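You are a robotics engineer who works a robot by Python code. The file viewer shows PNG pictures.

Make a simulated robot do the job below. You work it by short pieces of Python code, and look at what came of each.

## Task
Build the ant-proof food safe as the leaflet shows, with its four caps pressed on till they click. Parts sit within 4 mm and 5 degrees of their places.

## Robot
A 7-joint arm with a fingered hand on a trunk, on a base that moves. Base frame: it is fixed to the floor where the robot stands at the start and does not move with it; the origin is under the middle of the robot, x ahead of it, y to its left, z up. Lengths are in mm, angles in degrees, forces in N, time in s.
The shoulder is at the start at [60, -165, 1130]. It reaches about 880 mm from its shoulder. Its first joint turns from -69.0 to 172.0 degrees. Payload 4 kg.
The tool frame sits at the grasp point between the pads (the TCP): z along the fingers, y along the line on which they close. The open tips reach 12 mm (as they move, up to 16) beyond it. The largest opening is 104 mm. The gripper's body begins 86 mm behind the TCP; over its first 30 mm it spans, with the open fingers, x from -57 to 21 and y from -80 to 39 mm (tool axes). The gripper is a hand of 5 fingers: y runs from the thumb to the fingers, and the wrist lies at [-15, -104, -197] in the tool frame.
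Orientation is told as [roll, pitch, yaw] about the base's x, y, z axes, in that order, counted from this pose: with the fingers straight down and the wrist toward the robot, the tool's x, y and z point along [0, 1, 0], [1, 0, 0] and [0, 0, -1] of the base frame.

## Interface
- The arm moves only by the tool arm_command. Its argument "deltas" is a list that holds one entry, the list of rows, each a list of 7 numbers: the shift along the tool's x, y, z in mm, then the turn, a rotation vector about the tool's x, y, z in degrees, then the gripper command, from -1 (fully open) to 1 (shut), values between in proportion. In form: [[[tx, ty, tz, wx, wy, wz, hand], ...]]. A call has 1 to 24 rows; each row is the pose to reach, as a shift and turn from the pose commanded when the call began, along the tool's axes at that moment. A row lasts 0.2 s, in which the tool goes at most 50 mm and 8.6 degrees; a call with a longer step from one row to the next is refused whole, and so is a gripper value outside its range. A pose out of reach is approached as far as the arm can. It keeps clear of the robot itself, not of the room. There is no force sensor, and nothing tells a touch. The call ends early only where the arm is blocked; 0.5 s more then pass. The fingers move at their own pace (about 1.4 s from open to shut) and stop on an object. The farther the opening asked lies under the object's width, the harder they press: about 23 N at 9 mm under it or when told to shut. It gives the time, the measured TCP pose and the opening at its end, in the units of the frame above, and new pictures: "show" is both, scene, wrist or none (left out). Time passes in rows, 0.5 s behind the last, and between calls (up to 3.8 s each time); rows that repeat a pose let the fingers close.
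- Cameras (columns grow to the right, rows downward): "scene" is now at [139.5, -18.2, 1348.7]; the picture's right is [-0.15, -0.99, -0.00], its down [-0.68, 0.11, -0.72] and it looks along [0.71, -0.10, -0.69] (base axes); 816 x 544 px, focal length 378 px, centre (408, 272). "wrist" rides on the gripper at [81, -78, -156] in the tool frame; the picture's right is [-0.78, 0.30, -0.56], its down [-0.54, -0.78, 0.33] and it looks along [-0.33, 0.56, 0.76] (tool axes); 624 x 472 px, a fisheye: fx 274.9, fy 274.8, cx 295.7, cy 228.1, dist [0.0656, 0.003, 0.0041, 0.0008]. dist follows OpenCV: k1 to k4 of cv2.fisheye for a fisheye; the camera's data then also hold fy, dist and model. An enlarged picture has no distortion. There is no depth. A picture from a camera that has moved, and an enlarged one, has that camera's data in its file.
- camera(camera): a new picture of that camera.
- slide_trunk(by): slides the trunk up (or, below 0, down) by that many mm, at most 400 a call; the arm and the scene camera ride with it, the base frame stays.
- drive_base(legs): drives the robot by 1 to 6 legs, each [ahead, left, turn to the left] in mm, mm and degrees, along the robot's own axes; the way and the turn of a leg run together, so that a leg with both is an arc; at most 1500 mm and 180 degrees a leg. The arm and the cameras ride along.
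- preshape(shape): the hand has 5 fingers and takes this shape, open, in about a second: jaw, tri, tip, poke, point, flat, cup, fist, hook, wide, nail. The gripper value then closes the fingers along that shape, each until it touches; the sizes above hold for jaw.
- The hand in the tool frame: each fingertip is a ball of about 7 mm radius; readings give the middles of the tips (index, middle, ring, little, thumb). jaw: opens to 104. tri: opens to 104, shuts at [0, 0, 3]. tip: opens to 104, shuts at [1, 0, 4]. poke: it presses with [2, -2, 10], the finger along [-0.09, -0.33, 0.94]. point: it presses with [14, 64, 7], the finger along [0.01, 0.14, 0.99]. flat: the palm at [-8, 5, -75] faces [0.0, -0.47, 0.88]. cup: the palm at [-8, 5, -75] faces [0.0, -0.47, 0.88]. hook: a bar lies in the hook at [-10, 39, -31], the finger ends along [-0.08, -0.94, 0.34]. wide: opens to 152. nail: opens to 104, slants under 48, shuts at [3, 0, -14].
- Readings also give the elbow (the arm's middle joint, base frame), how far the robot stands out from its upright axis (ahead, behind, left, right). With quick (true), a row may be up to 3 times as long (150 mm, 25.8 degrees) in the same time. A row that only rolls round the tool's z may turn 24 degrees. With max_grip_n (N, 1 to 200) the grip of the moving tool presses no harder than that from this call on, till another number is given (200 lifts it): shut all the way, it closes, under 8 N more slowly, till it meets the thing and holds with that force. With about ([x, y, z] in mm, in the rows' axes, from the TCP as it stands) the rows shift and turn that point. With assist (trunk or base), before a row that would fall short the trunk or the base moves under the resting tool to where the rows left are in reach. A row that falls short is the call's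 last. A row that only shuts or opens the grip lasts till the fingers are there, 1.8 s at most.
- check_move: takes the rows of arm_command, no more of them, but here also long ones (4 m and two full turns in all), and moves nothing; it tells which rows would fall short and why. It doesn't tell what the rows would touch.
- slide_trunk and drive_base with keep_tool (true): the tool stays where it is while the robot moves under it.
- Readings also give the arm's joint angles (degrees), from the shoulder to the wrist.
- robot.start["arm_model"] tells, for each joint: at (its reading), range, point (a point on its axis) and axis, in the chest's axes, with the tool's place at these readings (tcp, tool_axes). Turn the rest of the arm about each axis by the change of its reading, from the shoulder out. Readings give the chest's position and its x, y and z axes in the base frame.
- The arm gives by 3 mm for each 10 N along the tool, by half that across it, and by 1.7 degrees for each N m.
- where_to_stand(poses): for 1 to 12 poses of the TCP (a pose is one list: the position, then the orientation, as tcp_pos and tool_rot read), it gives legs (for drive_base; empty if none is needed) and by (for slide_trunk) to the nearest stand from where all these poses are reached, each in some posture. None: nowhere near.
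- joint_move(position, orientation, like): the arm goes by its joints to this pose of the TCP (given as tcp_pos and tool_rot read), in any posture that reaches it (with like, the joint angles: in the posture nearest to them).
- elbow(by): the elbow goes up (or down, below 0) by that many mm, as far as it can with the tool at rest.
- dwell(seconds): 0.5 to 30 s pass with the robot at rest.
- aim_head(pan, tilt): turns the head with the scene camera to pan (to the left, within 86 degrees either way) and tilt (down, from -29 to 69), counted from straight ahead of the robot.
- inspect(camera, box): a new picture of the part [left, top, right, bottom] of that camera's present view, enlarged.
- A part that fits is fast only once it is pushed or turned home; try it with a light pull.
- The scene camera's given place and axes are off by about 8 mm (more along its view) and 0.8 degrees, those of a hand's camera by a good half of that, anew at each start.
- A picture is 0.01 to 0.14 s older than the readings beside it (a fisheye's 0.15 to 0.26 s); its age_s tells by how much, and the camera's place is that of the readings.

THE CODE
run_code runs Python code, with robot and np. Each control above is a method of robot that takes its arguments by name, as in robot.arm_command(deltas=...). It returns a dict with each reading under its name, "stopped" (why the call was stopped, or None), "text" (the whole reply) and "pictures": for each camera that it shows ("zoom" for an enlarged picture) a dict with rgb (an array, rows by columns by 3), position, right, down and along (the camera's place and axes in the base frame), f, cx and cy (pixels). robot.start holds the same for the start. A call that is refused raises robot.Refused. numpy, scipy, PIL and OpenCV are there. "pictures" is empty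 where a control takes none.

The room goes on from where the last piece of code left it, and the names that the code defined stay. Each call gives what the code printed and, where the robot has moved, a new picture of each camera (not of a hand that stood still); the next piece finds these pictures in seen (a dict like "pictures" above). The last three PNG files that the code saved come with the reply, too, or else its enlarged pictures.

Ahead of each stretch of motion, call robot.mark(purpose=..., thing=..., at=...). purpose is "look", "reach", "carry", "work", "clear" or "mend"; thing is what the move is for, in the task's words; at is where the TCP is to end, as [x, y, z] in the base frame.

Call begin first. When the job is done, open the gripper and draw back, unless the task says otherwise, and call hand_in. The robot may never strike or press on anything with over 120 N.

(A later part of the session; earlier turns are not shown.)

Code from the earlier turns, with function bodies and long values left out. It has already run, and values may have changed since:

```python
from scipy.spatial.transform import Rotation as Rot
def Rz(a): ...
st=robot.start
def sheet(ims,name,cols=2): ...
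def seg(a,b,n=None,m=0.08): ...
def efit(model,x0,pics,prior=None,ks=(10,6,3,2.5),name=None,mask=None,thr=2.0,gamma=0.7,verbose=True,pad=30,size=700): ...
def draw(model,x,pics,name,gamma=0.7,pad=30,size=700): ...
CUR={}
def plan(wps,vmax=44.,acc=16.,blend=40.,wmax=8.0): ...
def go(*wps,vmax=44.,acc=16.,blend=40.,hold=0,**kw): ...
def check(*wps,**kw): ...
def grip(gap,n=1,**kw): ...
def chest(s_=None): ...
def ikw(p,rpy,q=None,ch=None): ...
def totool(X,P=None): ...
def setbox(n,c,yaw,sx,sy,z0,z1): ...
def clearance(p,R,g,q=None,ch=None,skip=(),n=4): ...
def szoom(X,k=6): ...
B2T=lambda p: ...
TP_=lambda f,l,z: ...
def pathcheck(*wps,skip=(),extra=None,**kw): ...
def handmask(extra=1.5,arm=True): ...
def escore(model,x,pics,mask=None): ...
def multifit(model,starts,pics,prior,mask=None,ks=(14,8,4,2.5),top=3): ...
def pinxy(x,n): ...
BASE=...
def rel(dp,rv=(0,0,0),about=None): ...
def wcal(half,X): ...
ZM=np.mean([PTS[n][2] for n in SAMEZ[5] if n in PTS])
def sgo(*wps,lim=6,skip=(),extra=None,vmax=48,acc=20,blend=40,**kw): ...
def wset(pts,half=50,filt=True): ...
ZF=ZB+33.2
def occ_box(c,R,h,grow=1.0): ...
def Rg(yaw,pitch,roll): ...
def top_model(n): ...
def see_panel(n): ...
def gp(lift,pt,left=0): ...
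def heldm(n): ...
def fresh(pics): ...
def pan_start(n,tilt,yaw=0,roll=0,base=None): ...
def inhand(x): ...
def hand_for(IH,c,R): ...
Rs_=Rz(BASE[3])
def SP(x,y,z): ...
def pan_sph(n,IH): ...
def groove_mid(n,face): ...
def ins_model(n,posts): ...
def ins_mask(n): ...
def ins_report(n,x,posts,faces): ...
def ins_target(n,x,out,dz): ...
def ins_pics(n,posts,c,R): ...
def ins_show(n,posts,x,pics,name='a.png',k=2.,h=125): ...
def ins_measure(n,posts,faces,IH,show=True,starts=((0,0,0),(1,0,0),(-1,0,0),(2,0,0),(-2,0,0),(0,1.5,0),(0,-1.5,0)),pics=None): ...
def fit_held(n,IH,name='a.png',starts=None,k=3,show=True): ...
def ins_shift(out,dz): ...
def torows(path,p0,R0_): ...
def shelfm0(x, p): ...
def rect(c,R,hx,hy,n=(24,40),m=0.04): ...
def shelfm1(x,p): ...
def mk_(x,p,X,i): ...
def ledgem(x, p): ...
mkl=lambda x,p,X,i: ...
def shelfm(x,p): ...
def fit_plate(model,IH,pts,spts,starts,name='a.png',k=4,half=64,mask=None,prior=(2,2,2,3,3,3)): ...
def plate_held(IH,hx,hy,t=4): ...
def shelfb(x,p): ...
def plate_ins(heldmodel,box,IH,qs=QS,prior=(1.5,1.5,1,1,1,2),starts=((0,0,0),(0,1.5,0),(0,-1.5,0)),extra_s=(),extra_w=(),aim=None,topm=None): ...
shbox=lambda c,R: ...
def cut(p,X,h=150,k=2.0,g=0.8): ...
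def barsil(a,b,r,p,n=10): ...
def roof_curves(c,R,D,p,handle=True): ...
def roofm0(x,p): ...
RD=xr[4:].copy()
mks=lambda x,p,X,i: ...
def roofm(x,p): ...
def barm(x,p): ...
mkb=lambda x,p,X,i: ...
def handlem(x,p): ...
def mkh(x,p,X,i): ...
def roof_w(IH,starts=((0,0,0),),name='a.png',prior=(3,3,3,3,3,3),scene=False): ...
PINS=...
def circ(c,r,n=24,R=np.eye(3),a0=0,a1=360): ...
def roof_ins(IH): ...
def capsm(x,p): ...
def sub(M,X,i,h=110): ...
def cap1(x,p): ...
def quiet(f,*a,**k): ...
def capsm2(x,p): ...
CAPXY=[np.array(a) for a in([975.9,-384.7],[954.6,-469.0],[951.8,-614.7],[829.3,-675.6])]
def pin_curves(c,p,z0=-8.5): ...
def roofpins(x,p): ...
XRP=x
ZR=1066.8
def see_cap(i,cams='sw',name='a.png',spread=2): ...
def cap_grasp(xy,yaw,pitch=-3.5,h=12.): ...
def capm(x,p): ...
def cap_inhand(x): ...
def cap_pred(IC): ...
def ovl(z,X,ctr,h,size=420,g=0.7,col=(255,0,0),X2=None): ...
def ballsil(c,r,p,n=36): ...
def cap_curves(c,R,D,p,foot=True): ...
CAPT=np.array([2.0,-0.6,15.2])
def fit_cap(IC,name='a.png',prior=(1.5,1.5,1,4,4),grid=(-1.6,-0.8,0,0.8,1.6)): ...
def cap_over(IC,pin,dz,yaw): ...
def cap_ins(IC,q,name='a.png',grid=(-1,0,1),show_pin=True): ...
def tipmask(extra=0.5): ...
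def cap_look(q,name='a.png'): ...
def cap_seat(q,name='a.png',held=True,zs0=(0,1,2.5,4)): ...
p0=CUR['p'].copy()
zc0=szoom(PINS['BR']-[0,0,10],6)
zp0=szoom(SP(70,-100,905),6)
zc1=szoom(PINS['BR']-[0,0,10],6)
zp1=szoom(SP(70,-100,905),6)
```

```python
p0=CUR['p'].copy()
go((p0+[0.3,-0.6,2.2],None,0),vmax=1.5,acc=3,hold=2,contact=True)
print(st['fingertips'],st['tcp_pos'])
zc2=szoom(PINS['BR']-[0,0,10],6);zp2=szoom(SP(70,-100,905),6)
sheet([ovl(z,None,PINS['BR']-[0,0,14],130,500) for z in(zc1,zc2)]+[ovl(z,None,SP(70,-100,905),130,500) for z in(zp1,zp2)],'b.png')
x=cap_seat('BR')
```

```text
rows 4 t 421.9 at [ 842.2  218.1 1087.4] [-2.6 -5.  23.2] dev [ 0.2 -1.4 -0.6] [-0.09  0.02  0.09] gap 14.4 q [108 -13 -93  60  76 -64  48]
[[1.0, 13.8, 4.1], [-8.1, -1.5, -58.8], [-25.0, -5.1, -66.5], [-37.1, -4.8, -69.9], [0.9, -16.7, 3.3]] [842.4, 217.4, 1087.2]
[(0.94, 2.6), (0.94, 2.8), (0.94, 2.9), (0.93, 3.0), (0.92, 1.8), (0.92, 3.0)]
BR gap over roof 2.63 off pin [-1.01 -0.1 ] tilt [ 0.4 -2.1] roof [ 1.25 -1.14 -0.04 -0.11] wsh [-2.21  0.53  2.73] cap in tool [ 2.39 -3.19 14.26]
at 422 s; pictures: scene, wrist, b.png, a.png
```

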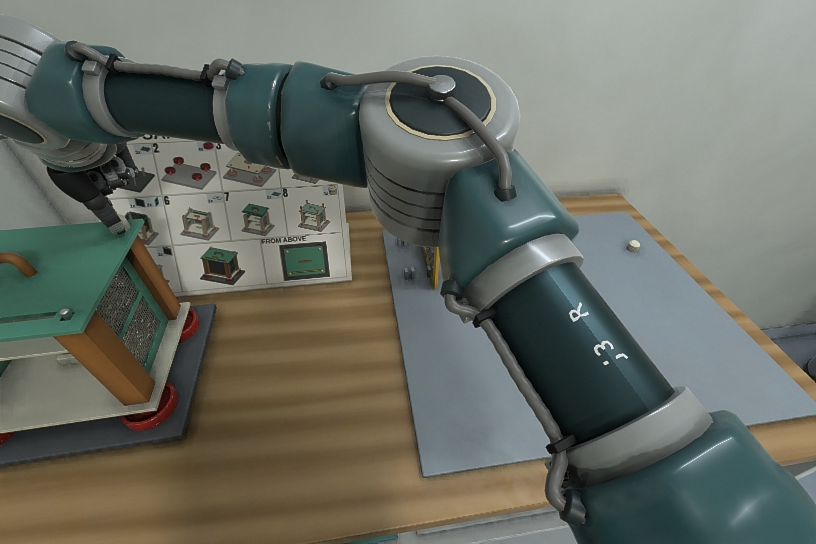

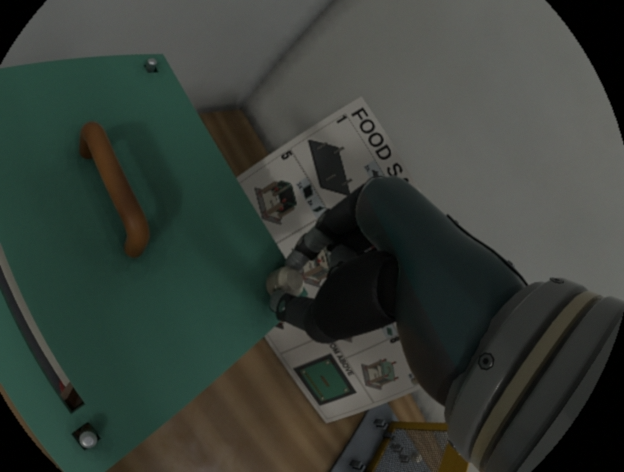

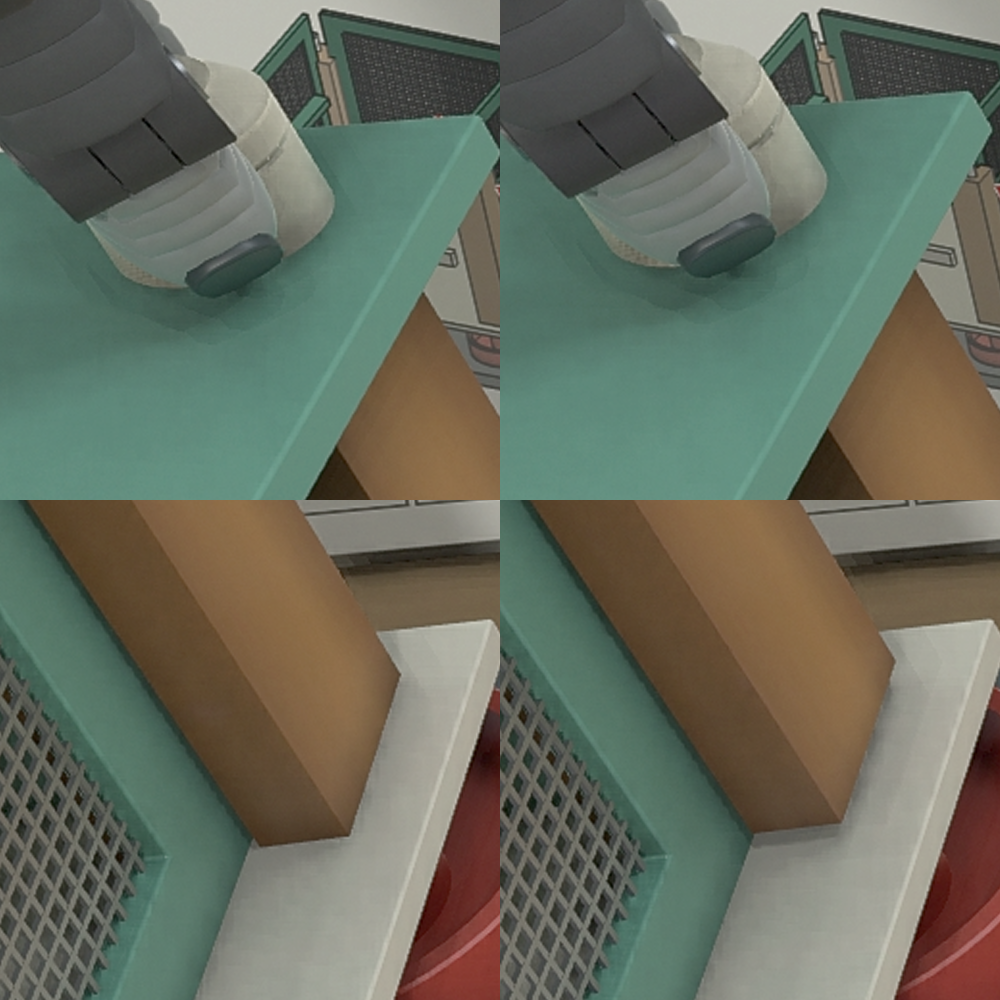

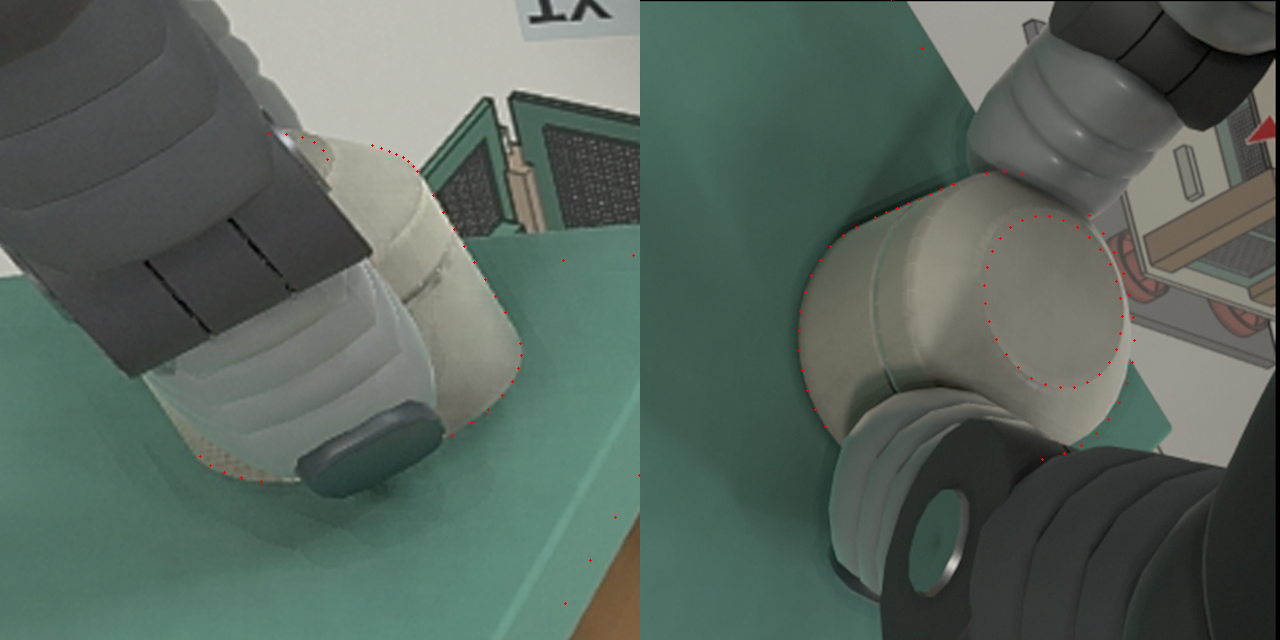

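```python
p0=CUR['p'].copy()
go((p0+[0,0,-6.2],None,0),vmax=3,acc=3,hold=1,contact=True)
zp3=szoom(SP(70,-100,905),6)
robot.mark(purpose='clear',thing='cap',at=(p0+[0,0,30]).round(0).tolist())
grip(34,contact=True,max_grip_n=14)
zc3=szoom(PINS['BR']-[0,0,10],6)
sheet([ovl(z,None,PINS['BR']-[0,0,14],130,500) for z in(zc0,zc3)]+[ovl(z,None,SP(70,-100,905),130,500) for z in(zp0,zp3)],'b.png')
setbox('ScapBR',PINS['BR'],0,22,22,1066,1087)
def cap_pose(xy,yaw):
    R=Rg(yaw,-3.5,0);return np.r_[xy,ZM+0.4]-R@CAPT,R
CAPT=np.array([1.7,-2.2,15.2])
G,RG=cap_pose(CAPXY[1],-27);p0=CUR['p'].copy()
wps=[(p0+[0,0,30],None,34,16),(p0+[0,-60,48],Rg(15,-3.5,0),34),(TP_(900,-160,1105),Rg(-15,-3.5,0),34),(G+[-25,0,110],RG,34),(G+[0,0,27],RG,34,24)]
pathcheck(*wps,skip=('ScapBR','SpinBR','Sroof'),blend=45,vmax=46,acc=16);check(*wps[:-1],(G,RG,34),blend=45,vmax=46,acc=16)
q=st['joint angles'];o,C=chest()
for (p,R,g) in plan(wps,46,16,45)[::3]:
    q,e,er,el=ikw(p,R,q=q);print(B2T(p).round(),round(p[2]),q.round(),round(e,1),round((o+C@el)[2]),clearance(p,R,34,q=q,n=1))
```

```text
rows 4 t 422.8 at [ 842.2  218.1 1081.2] [-2.6 -5.  23.2] dev [ 1.4 -1.5  2.2] [ 0.01 -0.06  0.09] gap 14.5 q [108 -13 -94  60  76 -64  49]
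rows 1 t 424.3 at [ 842.2  218.1 1081.2] [-2.6 -5.  23.2] dev [ 1.2 -2.9  0.2] [-0.06 -0.1   0.09] gap 34.1 q [107 -13 -94  60  76 -64  49]
[(20.4, 'SpostBR', 'h[0, -24, 3]', 0), (24.9, 'Sright', 'h[0, -24, 3]', 0), (30.4, 'Sback', 'h[9, 23, 4]', 0), (45.8, 'tab', 'h[9, 23, 4]', 12)]
24 rows: every row is in reach
fingertips at the last pose, as now bent (base frame): [[977.0, -483.0, 899.0], [946.0, -476.0, 949.0], [935.0, -490.0, 959.0], [928.0, -500.0, 964.0], [934.0, -461.0, 897.0]]
23 rows: every row is in reach
fingertips at the last pose, as now bent (base frame): [[977.0, -483.0, 872.0], [946.0, -476.0, 922.0], [935.0, -490.0, 932.0], [928.0, -500.0, 937.0], [934.0, -461.0, 870.0]]
[810. 318.] 1093 [105. -12. -87.  61.  71. -69.  47.] 0.0 1239 [(3.2, 'ScapBR', 'h[9, 23, 4]')]
[817. 264.] 1126 [109.  -5. -87.  67.  75. -73.  53.] 0.0 1264 [(38.8, 'ScapBR', 'h[9, 23, 4]')]
[842. 132.] 1122 [108.  14. -89.  81.  73. -75.  58.] 0.0 1262 [(138.9, 'leaflet', 'h[-9, 40, -7]')]
[868.  -0.] 1114 [107.  29. -89.  87.  71. -77.  57.] 0.0 1246 [(116.9, 'leaflet', 'h[-9, 40, -7]')]
[ 895. -132.] 1106 [104.  41. -86.  85.  68. -77.  52.] 0.0 1221 [(45.8, 'tab', 'h[9, 23, 4]')]
[ 935. -246.] 1052 [ 93.  46. -79.  74.  61. -72.  43.] 0.0 1172 [(104.2, 'tab', 'h[0, -36, -19]')]
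[ 975. -341.] 989 [ 82.  43. -68.  55.  55. -65.  33.] 0.0 1128 [(115.2, 'wallB', 'h[-9, 50, -34]')]
[ 996. -354.] 929 [ 76.  36. -59.  43.  49. -59.  27.] 0.0 1095 [(94.2, 'wallB', 'h[-9, 50, -34]')]
at 424 s; pictures: scene, wrist, b.png
```

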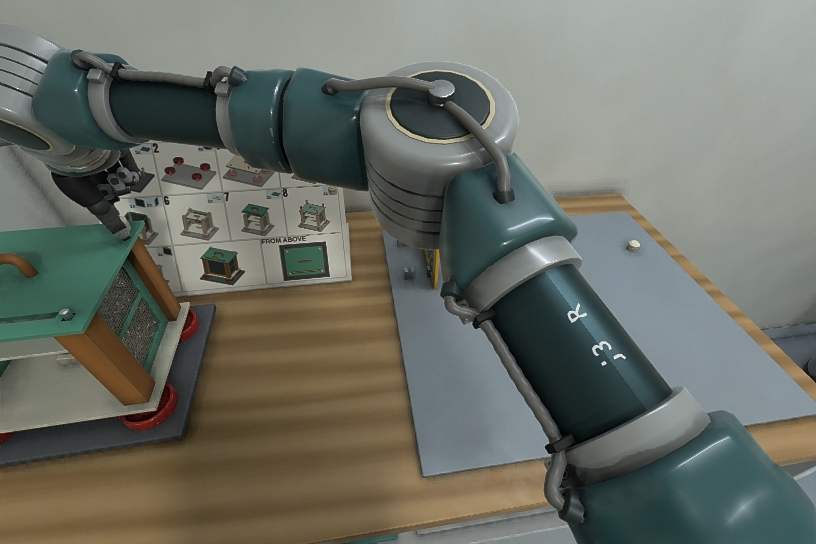

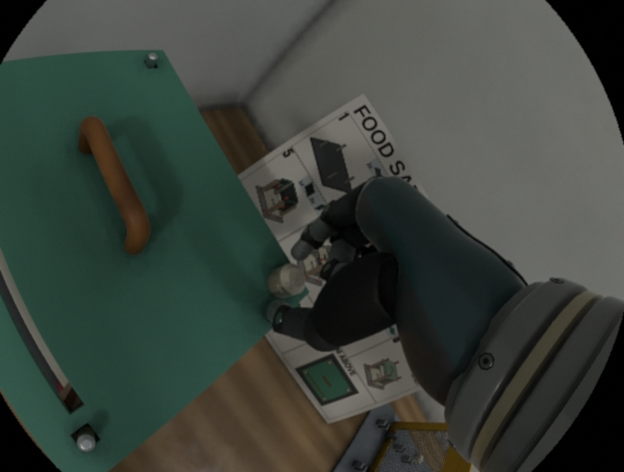

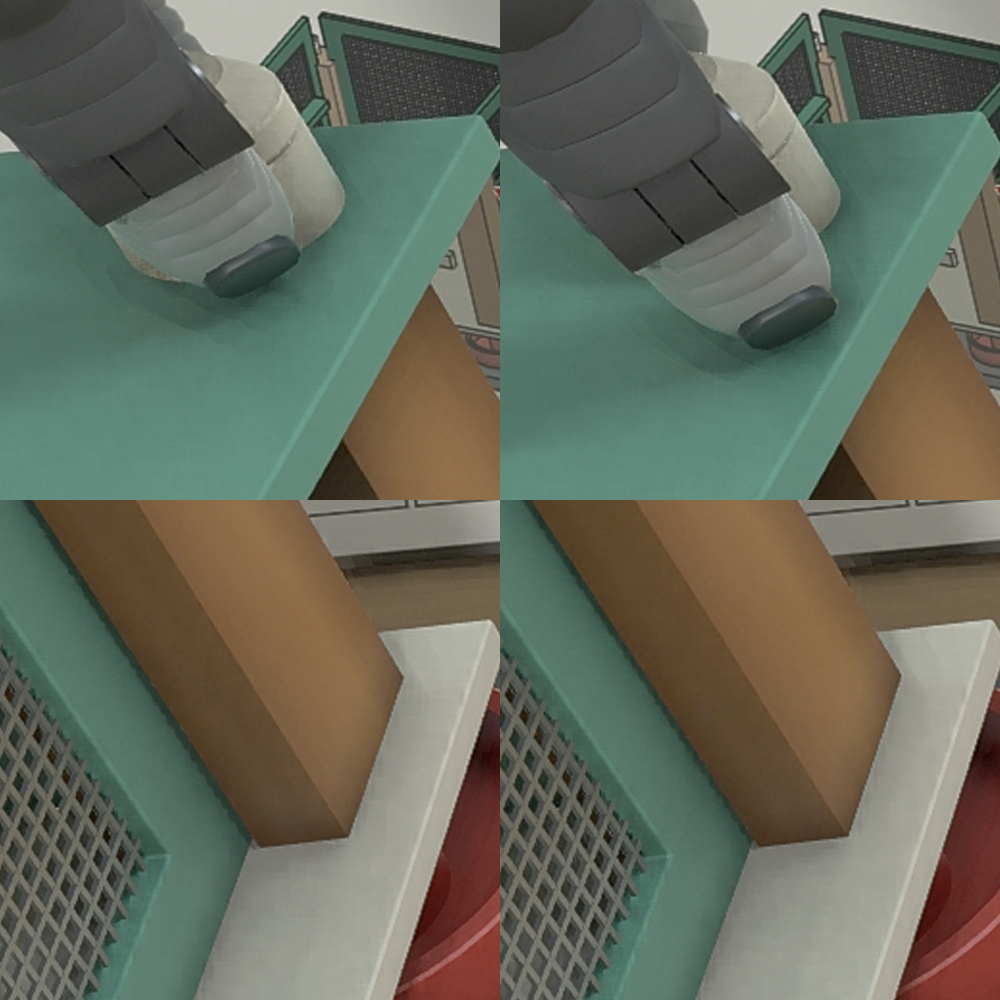

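```python
def see_cap(i,cams='sw',name='a.png',spread=2):
    hm=handmask(1.5);c=np.r_[CAPXY[i],ZM+10];out=[];ims=[];g=np.arange(-spread,spread+.1,1.)
    for k in cams:
        z=szoom(c,6) if k=='s' else wcal(26,c);mk=hm if k=='s' else tipmask(1)
        x=quiet(multifit,cap1,[CAPXY[i]+[dx,dy] for dx in g for dy in g],[z],[4,4],mk,ks=(8,4,2.5));out.append(x)
        print(i,k,x.round(2),(x-CAPXY[i]).round(2),round(float(escore(cap1,x,[z],mk)),2))
        X=np.concatenate(cap1(x,z));ims.append(ovl(z,X[mk(x,z,X,0)],c,60 if k=='s' else 220,400))
    if name:sheet(ims,name)
    return out
robot.mark(purpose='reach',thing='cap',at=G.round(0).tolist())
go(*wps,blend=45,vmax=46,acc=16,hold=3)
xs,xw=see_cap(1,spread=3)
```

```text
rows 27 t 431.0 at [ 956.  -470.9  902.6] [  0.2  -3.4 -27. ] dev [2.  0.2 0.3] [0.19 0.02 0.03] gap 34.4 q [ 86  35 -97  38  75 -46  32]
1 s [ 952.86 -467.9 ] [-0.87  1.09] 4.19
1 w [ 954.93 -468.84] [1.21 0.16] 3.3
at 431 s; pictures: scene, wrist, a.png
```

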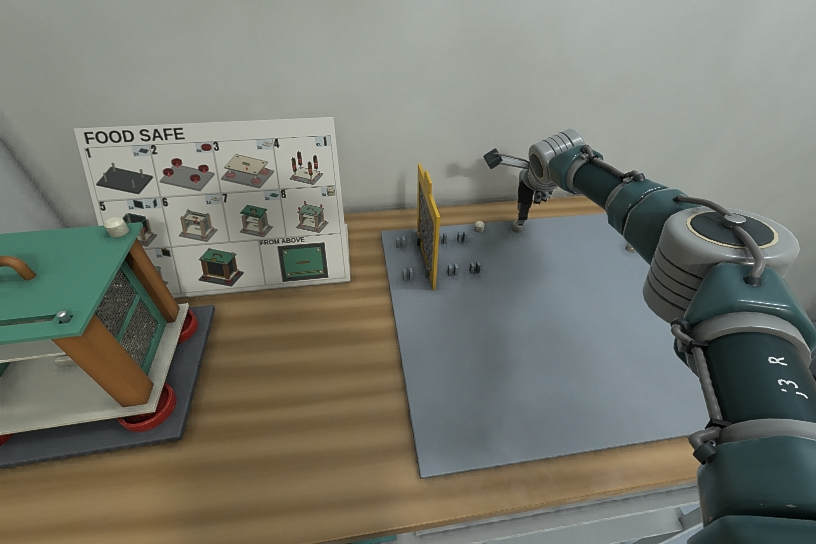

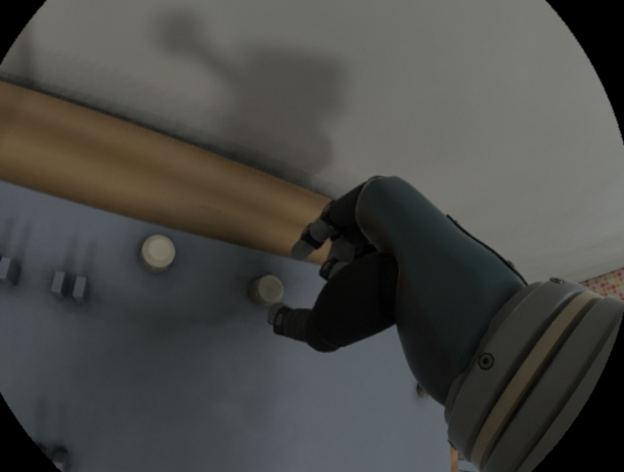

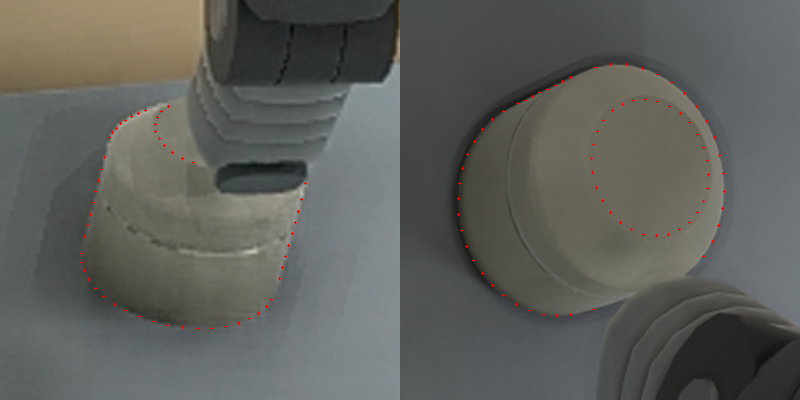

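```python
CAPT=np.array([1.6,-2.0,15.2])
G,RG=cap_pose(xw,-27)
go((G,RG,32),vmax=11,acc=7,hold=1)
grip(0,max_grip_n=14,contact=True);print(st['fingertips'])
xc,IC=fit_cap((CAPT+[-0.5,-0.5,0],RG.T@[0,0,1]),prior=(1.5,1.5,.6,.5,.5))
```

```text
rows 5 t 432.1 at [ 955.2 -471.5  875.2] [  0.1  -3.4 -27. ] dev [ 0.  -1.4 -0.1] [ 0.17  0.1  -0.03] gap 32.7 q [ 84  34 -96  35  75 -43  32]
rows 1 t 433.2 at [ 955.2 -471.5  875.2] [  0.1  -3.4 -27. ] dev [-0.1 -0.6 -1.1] [0.09 0.08 0.05] gap 17.9 q [ 84  34 -96  36  74 -43  32]
[[0.7, 15.6, 4.2], [-7.8, -2.9, -50.0], [-24.8, -7.9, -57.4], [-35.3, -7.3, -63.3], [-0.2, -17.2, 3.6]]
cap in tool [ 2.41 -1.64 15.96] [-0.001  0.064 -0.998] world tilt [0.2 0.2] score 3.22
at 433 s; pictures: scene, wrist, a.png
```

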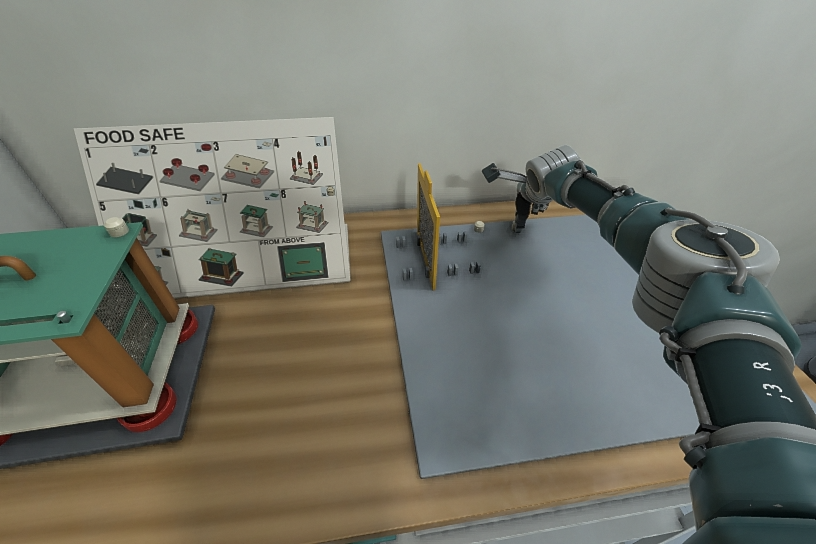

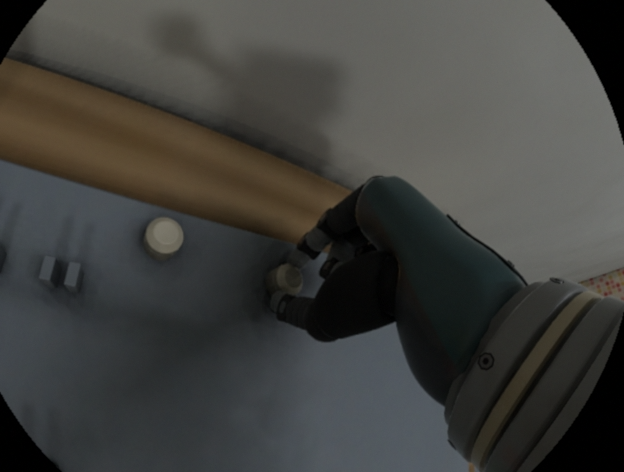

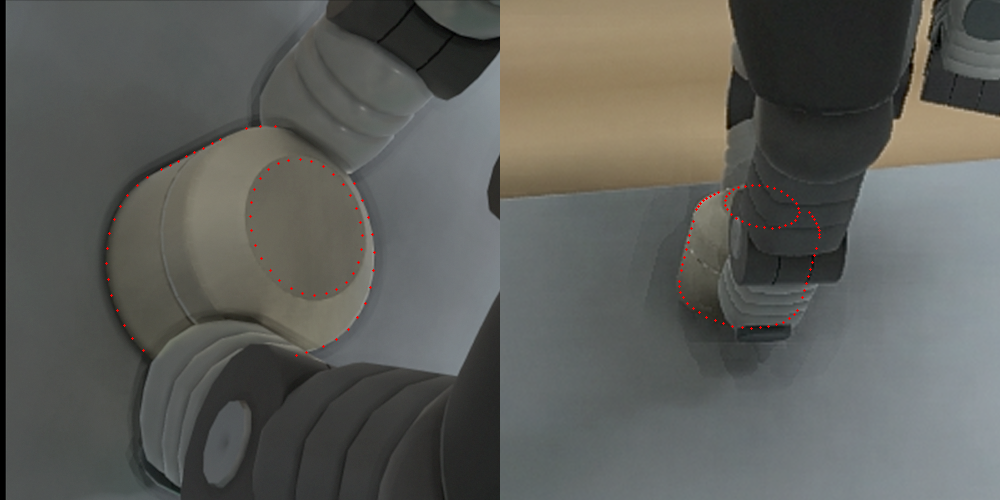

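```python
ICm=(IC[0]-[0.7,0,0],IC[1]);p,R=cap_over(ICm,PINS['FR'],10,20);p0=CUR['p'].copy()
wps=[(p0+[-3,0,35],None,0,20),(TP_(920,-280,1075),Rg(-16,-3,0),0),(TP_(800,-60,1122),Rg(0,-3,0),0),(p+[0,-25,26],R,0),(p,R,0,10)]
robot.mark(purpose='carry',thing='cap',at=(p-[0,0,20]).round(0).tolist())
sgo(*wps,vmax=48,acc=17,blend=50,lim=8,hold=4)
xj,J=cap_ins(IC,'FR',grid=(-1.5,0,1.5))
```

```text
closest (15.6, 'SpinFR', 'h[0, -17, 3]', 24) | 25 rows every row is in reach
rows 29 t 440.2 at [ 693.5  230.4 1099.1] [-0.3 -3.4 20. ] dev [-1.6  0.1 -4. ] [-0.33  0.15  0.01] gap 17.4 q [116  -8 -90  89  76 -74  76]
[1.74, 1.73, 1.73, 1.72, 1.71, 1.71, 1.71, 1.7, 1.7]
fit [ 693.08  233.06 1083.69   -0.12   -1.61  693.49  231.44 1076.94    0.13   -0.32   -0.15    0.24   -1.53    0.78    1.19] sd [0.3  0.23 0.26 0.34 0.3  0.37 0.29 0.28 0.31 0.25 0.25 0.11 0.33 0.24 0.39] n [113, 66, 95] med 0.49 in 0.84
cap in tool (wrist) [ 3.96 -1.48 14.15] [ 0.006  0.034 -0.999] tilt [-0.1 -1.6] | pin - cap [ 0.41 -1.62 -6.75] pin moved [-0.43 -0.25 -0.06] wsh [-1.53  0.78  1.19]
at 440 s; pictures: scene, wrist, a.png
```

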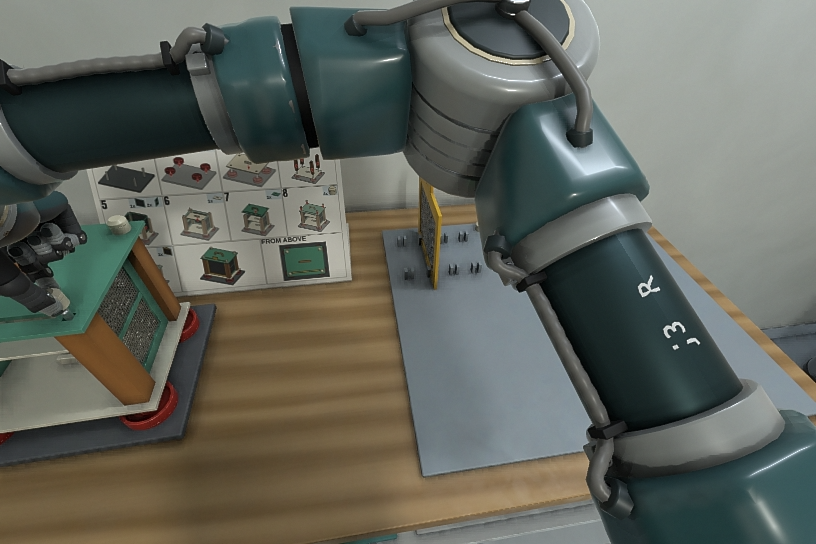

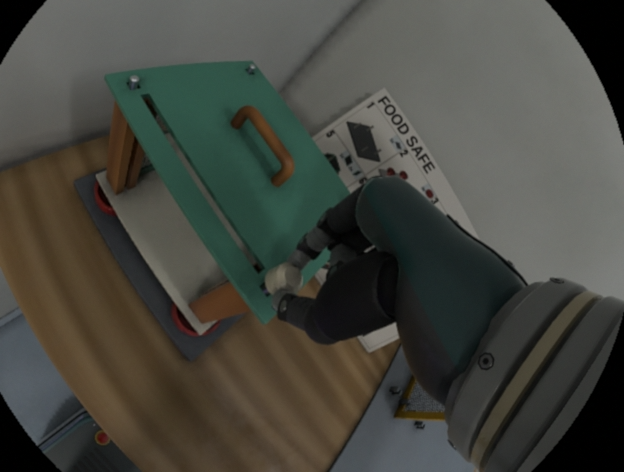

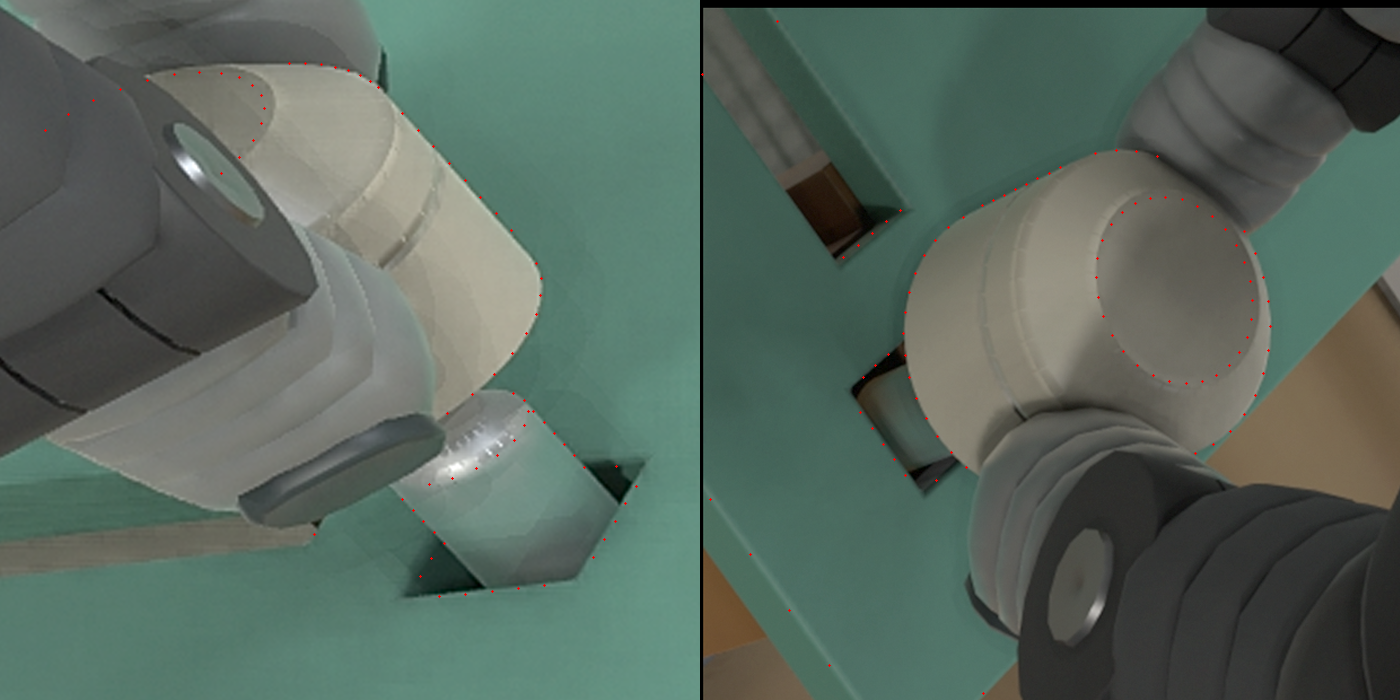

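```python
def cap_enter(xj,q,J,depth=4.5):
    d=xj[5:8]-xj[:3];p,R=rel([d[0],d[1],d[2]+3.2],(-xj[3]*0.6,-xj[4]*0.6,0),about=xj[:3]+xj[-3:])
    go((p,R,0),(p-[0,0,3.2+depth],R,0),vmax=2.2,acc=2,blend=0.5,hold=2,contact=True)
    return cap_seat(q,zs0=(4,5.5,7,10))
x=cap_enter(xj,'FR',J)
```

```text
rows 9 t 442.1 at [ 694.1  228.8 1087.8] [ 0.1 -2.5 20. ] dev [ 0.5 -1.  -0.5] [ 0.07 -0.49 -0.17] gap 16.8 q [115  -8 -91  90  76 -74  77]
[(1.77, 5.1), (1.77, 5.3), (1.77, 5.0), (1.76, 5.0), (1.76, 5.1), (1.74, 5.7)]
FR gap over roof 5.09 off pin [-0.45 -0.67] tilt [-0.4 -0.9] roof [ 0.33 -0.75 -0.09  0.15] wsh [-0.47 -0.05  0.52] cap in tool [ 3.52 -1.22 14.95]
at 442 s; pictures: scene, wrist, a.png
```

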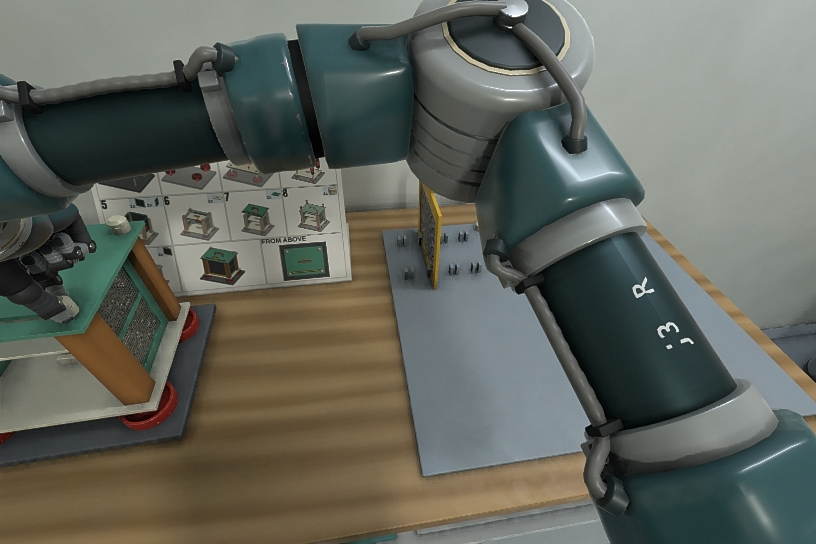

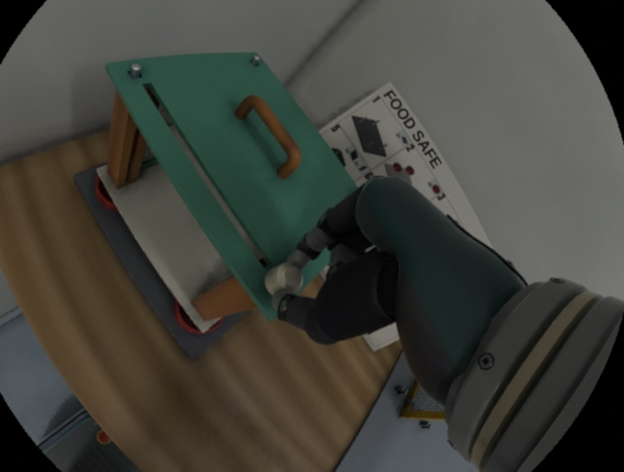

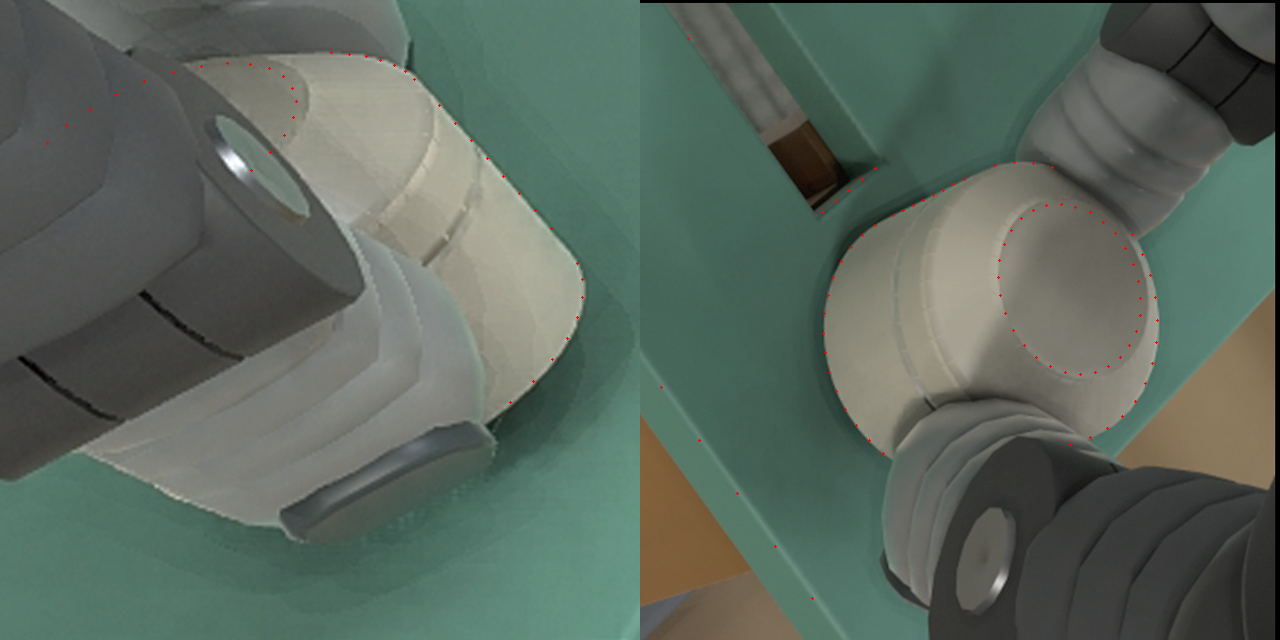

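```python
def post_pics(q):
    b=np.r_[pinxy(BASE,q),905];return szoom(PINS[q]-[0,0,10],6),szoom(b,6)
def cap_press(q,gap):
    p0=CUR['p'].copy();robot.mark(purpose='work',thing='cap',at=(p0-[0,0,gap]).round(0).tolist())
    go((p0-[0,0,gap+8.8],None,0),vmax=3,acc=3,hold=2,contact=True,max_grip_n=22)
    force=CUR['dev'][2]/0.3;zn=CUR['pm'][2];print('press about %.0f N'%force,st['fingertips'][0],st['fingertips'][4]);return zn,post_pics(q)
def cap_pull(q,zn,P0,up=5.2):
    p0=CUR['p'].copy()
    go((np.r_[p0[:2],zn],None,0,4),(np.r_[p0[:2],zn+up],None,0,2),acc=3,blend=0.5,hold=2,contact=True,max_grip_n=12)
    P1=post_pics(q);b=np.r_[pinxy(BASE,q),905]
    sheet([ovl(z,None,PINS[q]-[0,0,14],170,500) for z in(P0[0],P1[0])]+[ovl(z,None,b,150,500) for z in(P0[1],P1[1])],'b.png');return P1
zn,P0=cap_press('FR',5.3)
x=cap_seat('FR')
```

```text
rows 8 t 443.8 at [ 694.1  228.8 1073.7] [ 0.1 -2.5 20. ] dev [ 1.1 -0.1  6.3] [ 0.54 -0.55  0.02] gap 15.2 q [114  -8 -92  90  74 -73  78]
press about 21 N [3.5, 13.2, 4.4] [-2.1, -15.5, 2.4]
[(1.74, 0.2), (1.74, 0.4), (1.72, 0.2), (1.72, 0.4), (1.71, 0.1), (1.68, 1.4)]
FR gap over roof 0.18 off pin [-1.03 -0.24] tilt [1.  2.7] roof [-0.11 -0.36 -0.13  0.44] wsh [ 0.07  0.73 -0.57] cap in tool [ 4.   -1.69 13.71]
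at 444 s; pictures: scene, wrist, a.png
```

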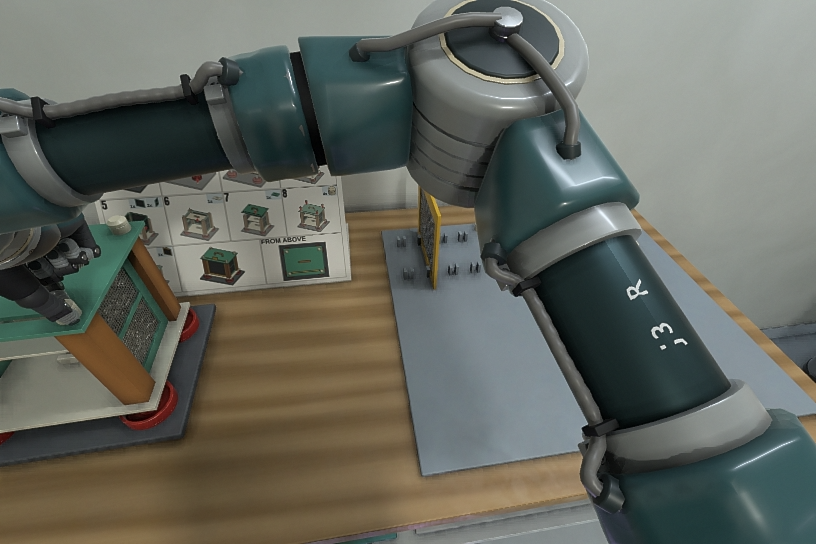

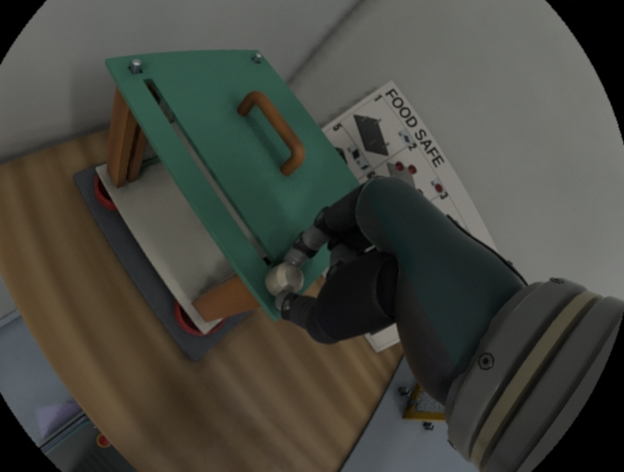

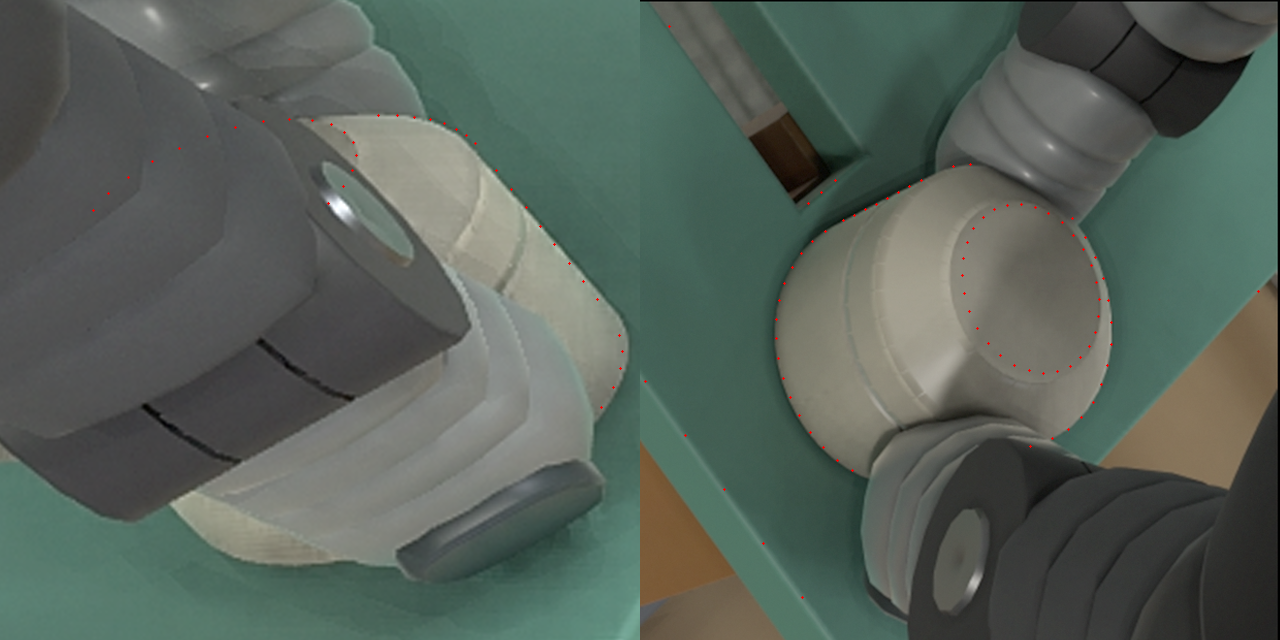

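```python
P1=cap_pull('FR',zn,P0,up=5.5);print(st['fingertips'][0],st['fingertips'][4],CUR['pm'],zn)
```

```text
rows 8 t 445.5 at [ 694.1  228.8 1085.5] [ 0.1 -2.5 20. ] dev [-0.9 -0.9 -2.1] [ 0.01 -0.05  0.  ] gap 15.2 q [114  -8 -91  90  75 -74  77]
[1.5, 15.0, 3.9] [2.7, -16.1, 2.7] [ 693.209  227.863 1083.475] 1080.0351359149904
at 446 s; pictures: scene, wrist, b.png
```

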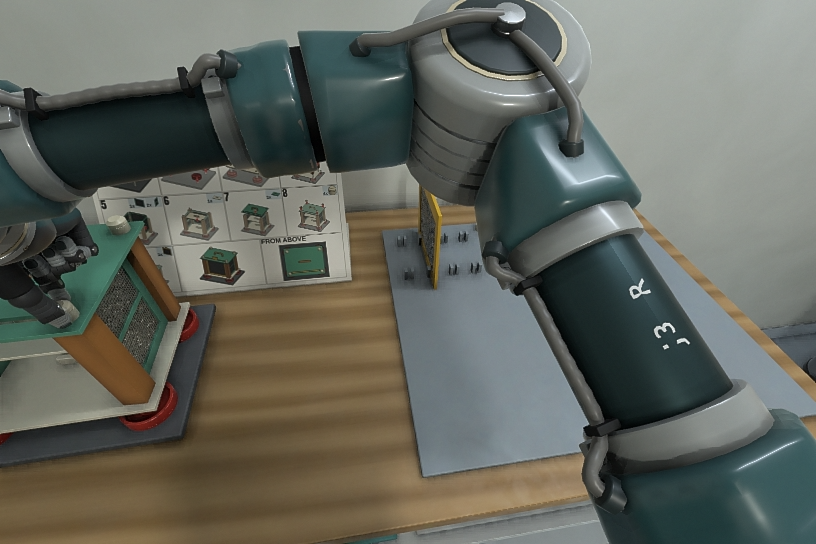

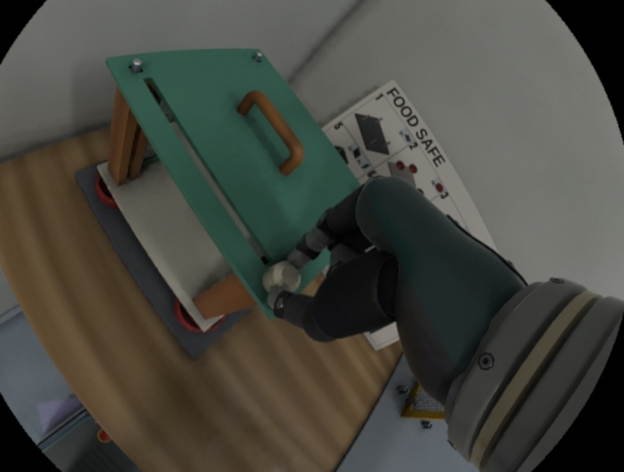

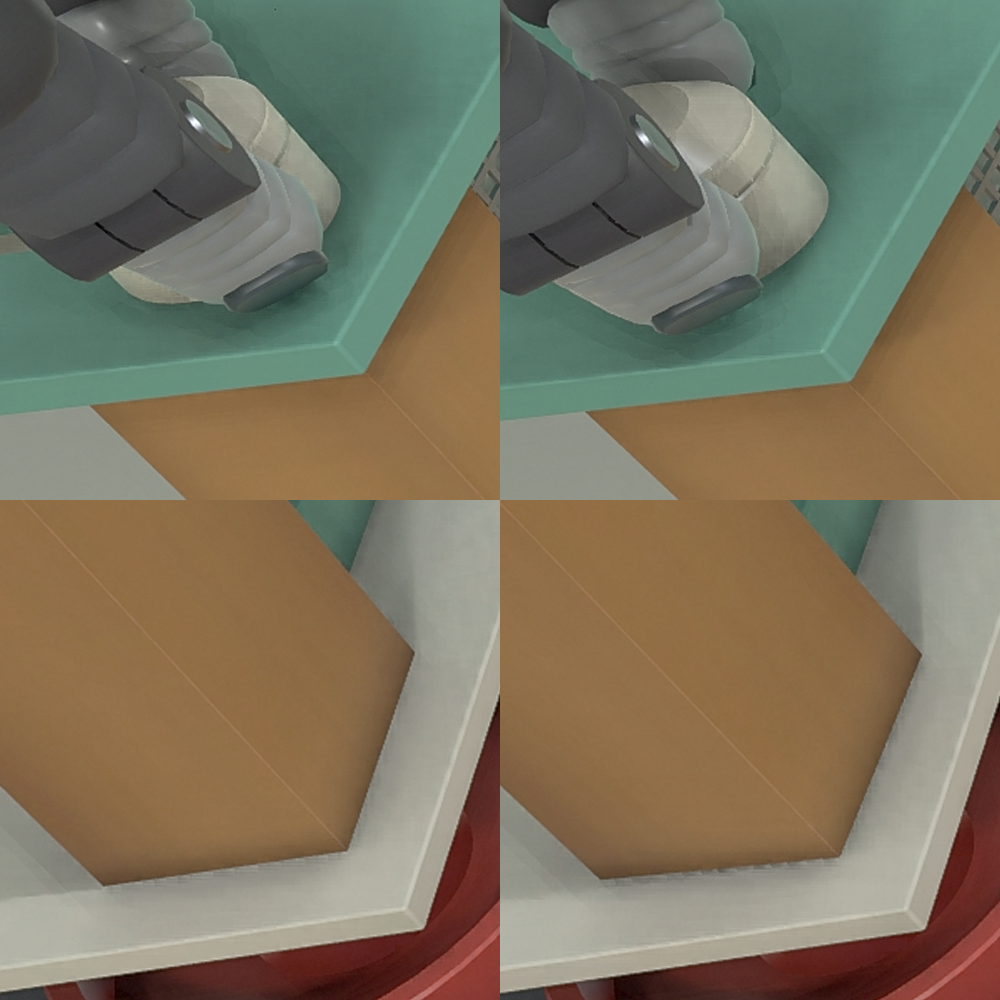

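```python
def postfoot(q):
    def model(x,p):
        R=Rz(BASE[3]+x[3]);c=np.r_[pinxy(BASE,q),ZF]+Rs_@x[:3];Rt=Rot.from_rotvec([x[4],x[5],0],degrees=True).as_matrix()@R
        P=lambda a,b,z:c+Rt@[a,b,z];L=[]
        if 'pf' not in p:v=R.T@(p['position']-c);p['pf']=(v[1]<-15,v[1]>15)
        L+=[seg(P(-15,-15,0),P(-15,15,0),n=16,m=0.1)]+[seg(P(-15,b,2),P(-15,b,120),n=30,m=0.02) for b in(-15,15)]
        if p['pf'][0] and q in('FR','BR'):L+=[seg(P(-15,-15,0),P(15,-15,0),n=16,m=0.1),seg(P(15,-15,2),P(15,-15,120),n=30,m=0.02)]
        return L
    return model
for z in(P0[1],P1[1]):
    x=quiet(multifit,postfoot('FR'),[[0,0,0,y,0,0] for y in(-5,-2.5,0,2.5)],[z],[1,1,.7,5,.5,.5],ks=(10,6,3));print(x.round(2))
draw(postfoot('FR'),x,[z],'a.png',0.8,30,600)
```

```text
[ 0.66  0.84  0.01  0.4  -0.06  0.14]
[ 0.96  0.73 -0.14 -3.13 -0.41 -0.01]
at 446 s; pictures: a.png
```

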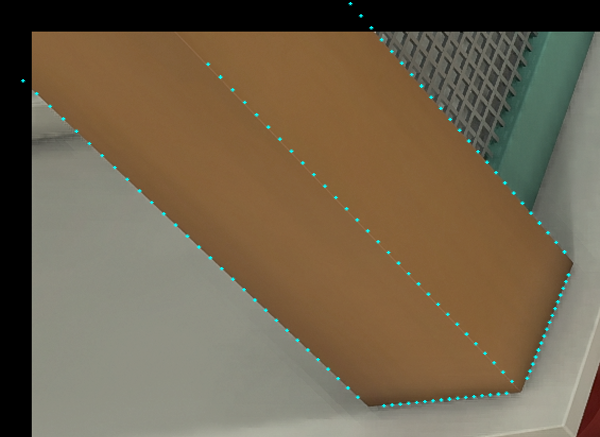

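```python
p,R=rel([0,0,0.8],(0,0,4),about=PINS['FR']+[-0.5,0.8,0])
go((p,R,0),vmax=11,acc=8,hold=2,contact=True)
def post_state(q,z=None):
    z=z or szoom(np.r_[pinxy(BASE,q),905],6);z.pop('pf',None)
    x=quiet(multifit,postfoot(q),[[0.5,0.5,h,y,0,0] for y in(-4,0,4) for h in(0,2.5)],[z],[.7,.7,2,5,.5,.5],ks=(10,6,3));print(q,'post dx dy dz yaw tilt',x.round(2));return x
P2=post_pics('FR');post_state('FR',P2[1]);b=np.r_[pinxy(BASE,'FR'),905]
sheet([ovl(z,None,PINS['FR']-[0,0,14],170,500) for z in(P0[0],P2[0])]+[ovl(z,None,b,150,500) for z in(P0[1],P2[1])],'b.png');print(st['fingertips'][0],st['fingertips'][4])
```

```text
rows 4 t 446.6 at [ 694.4  228.8 1086.3] [ 0.1 -2.5 24. ] dev [-0.1 -0.1 -1.9] [-0.08 -0.07  0.18] gap 15.6 q [114  -7 -91  90  76 -71  73]
FR post dx dy dz yaw tilt [ 1.09  0.83  1.08 -2.79 -0.51 -0.17]
[-0.1, 15.5, 3.5] [2.7, -16.1, 2.7]
at 447 s; pictures: scene, wrist, b.png
```

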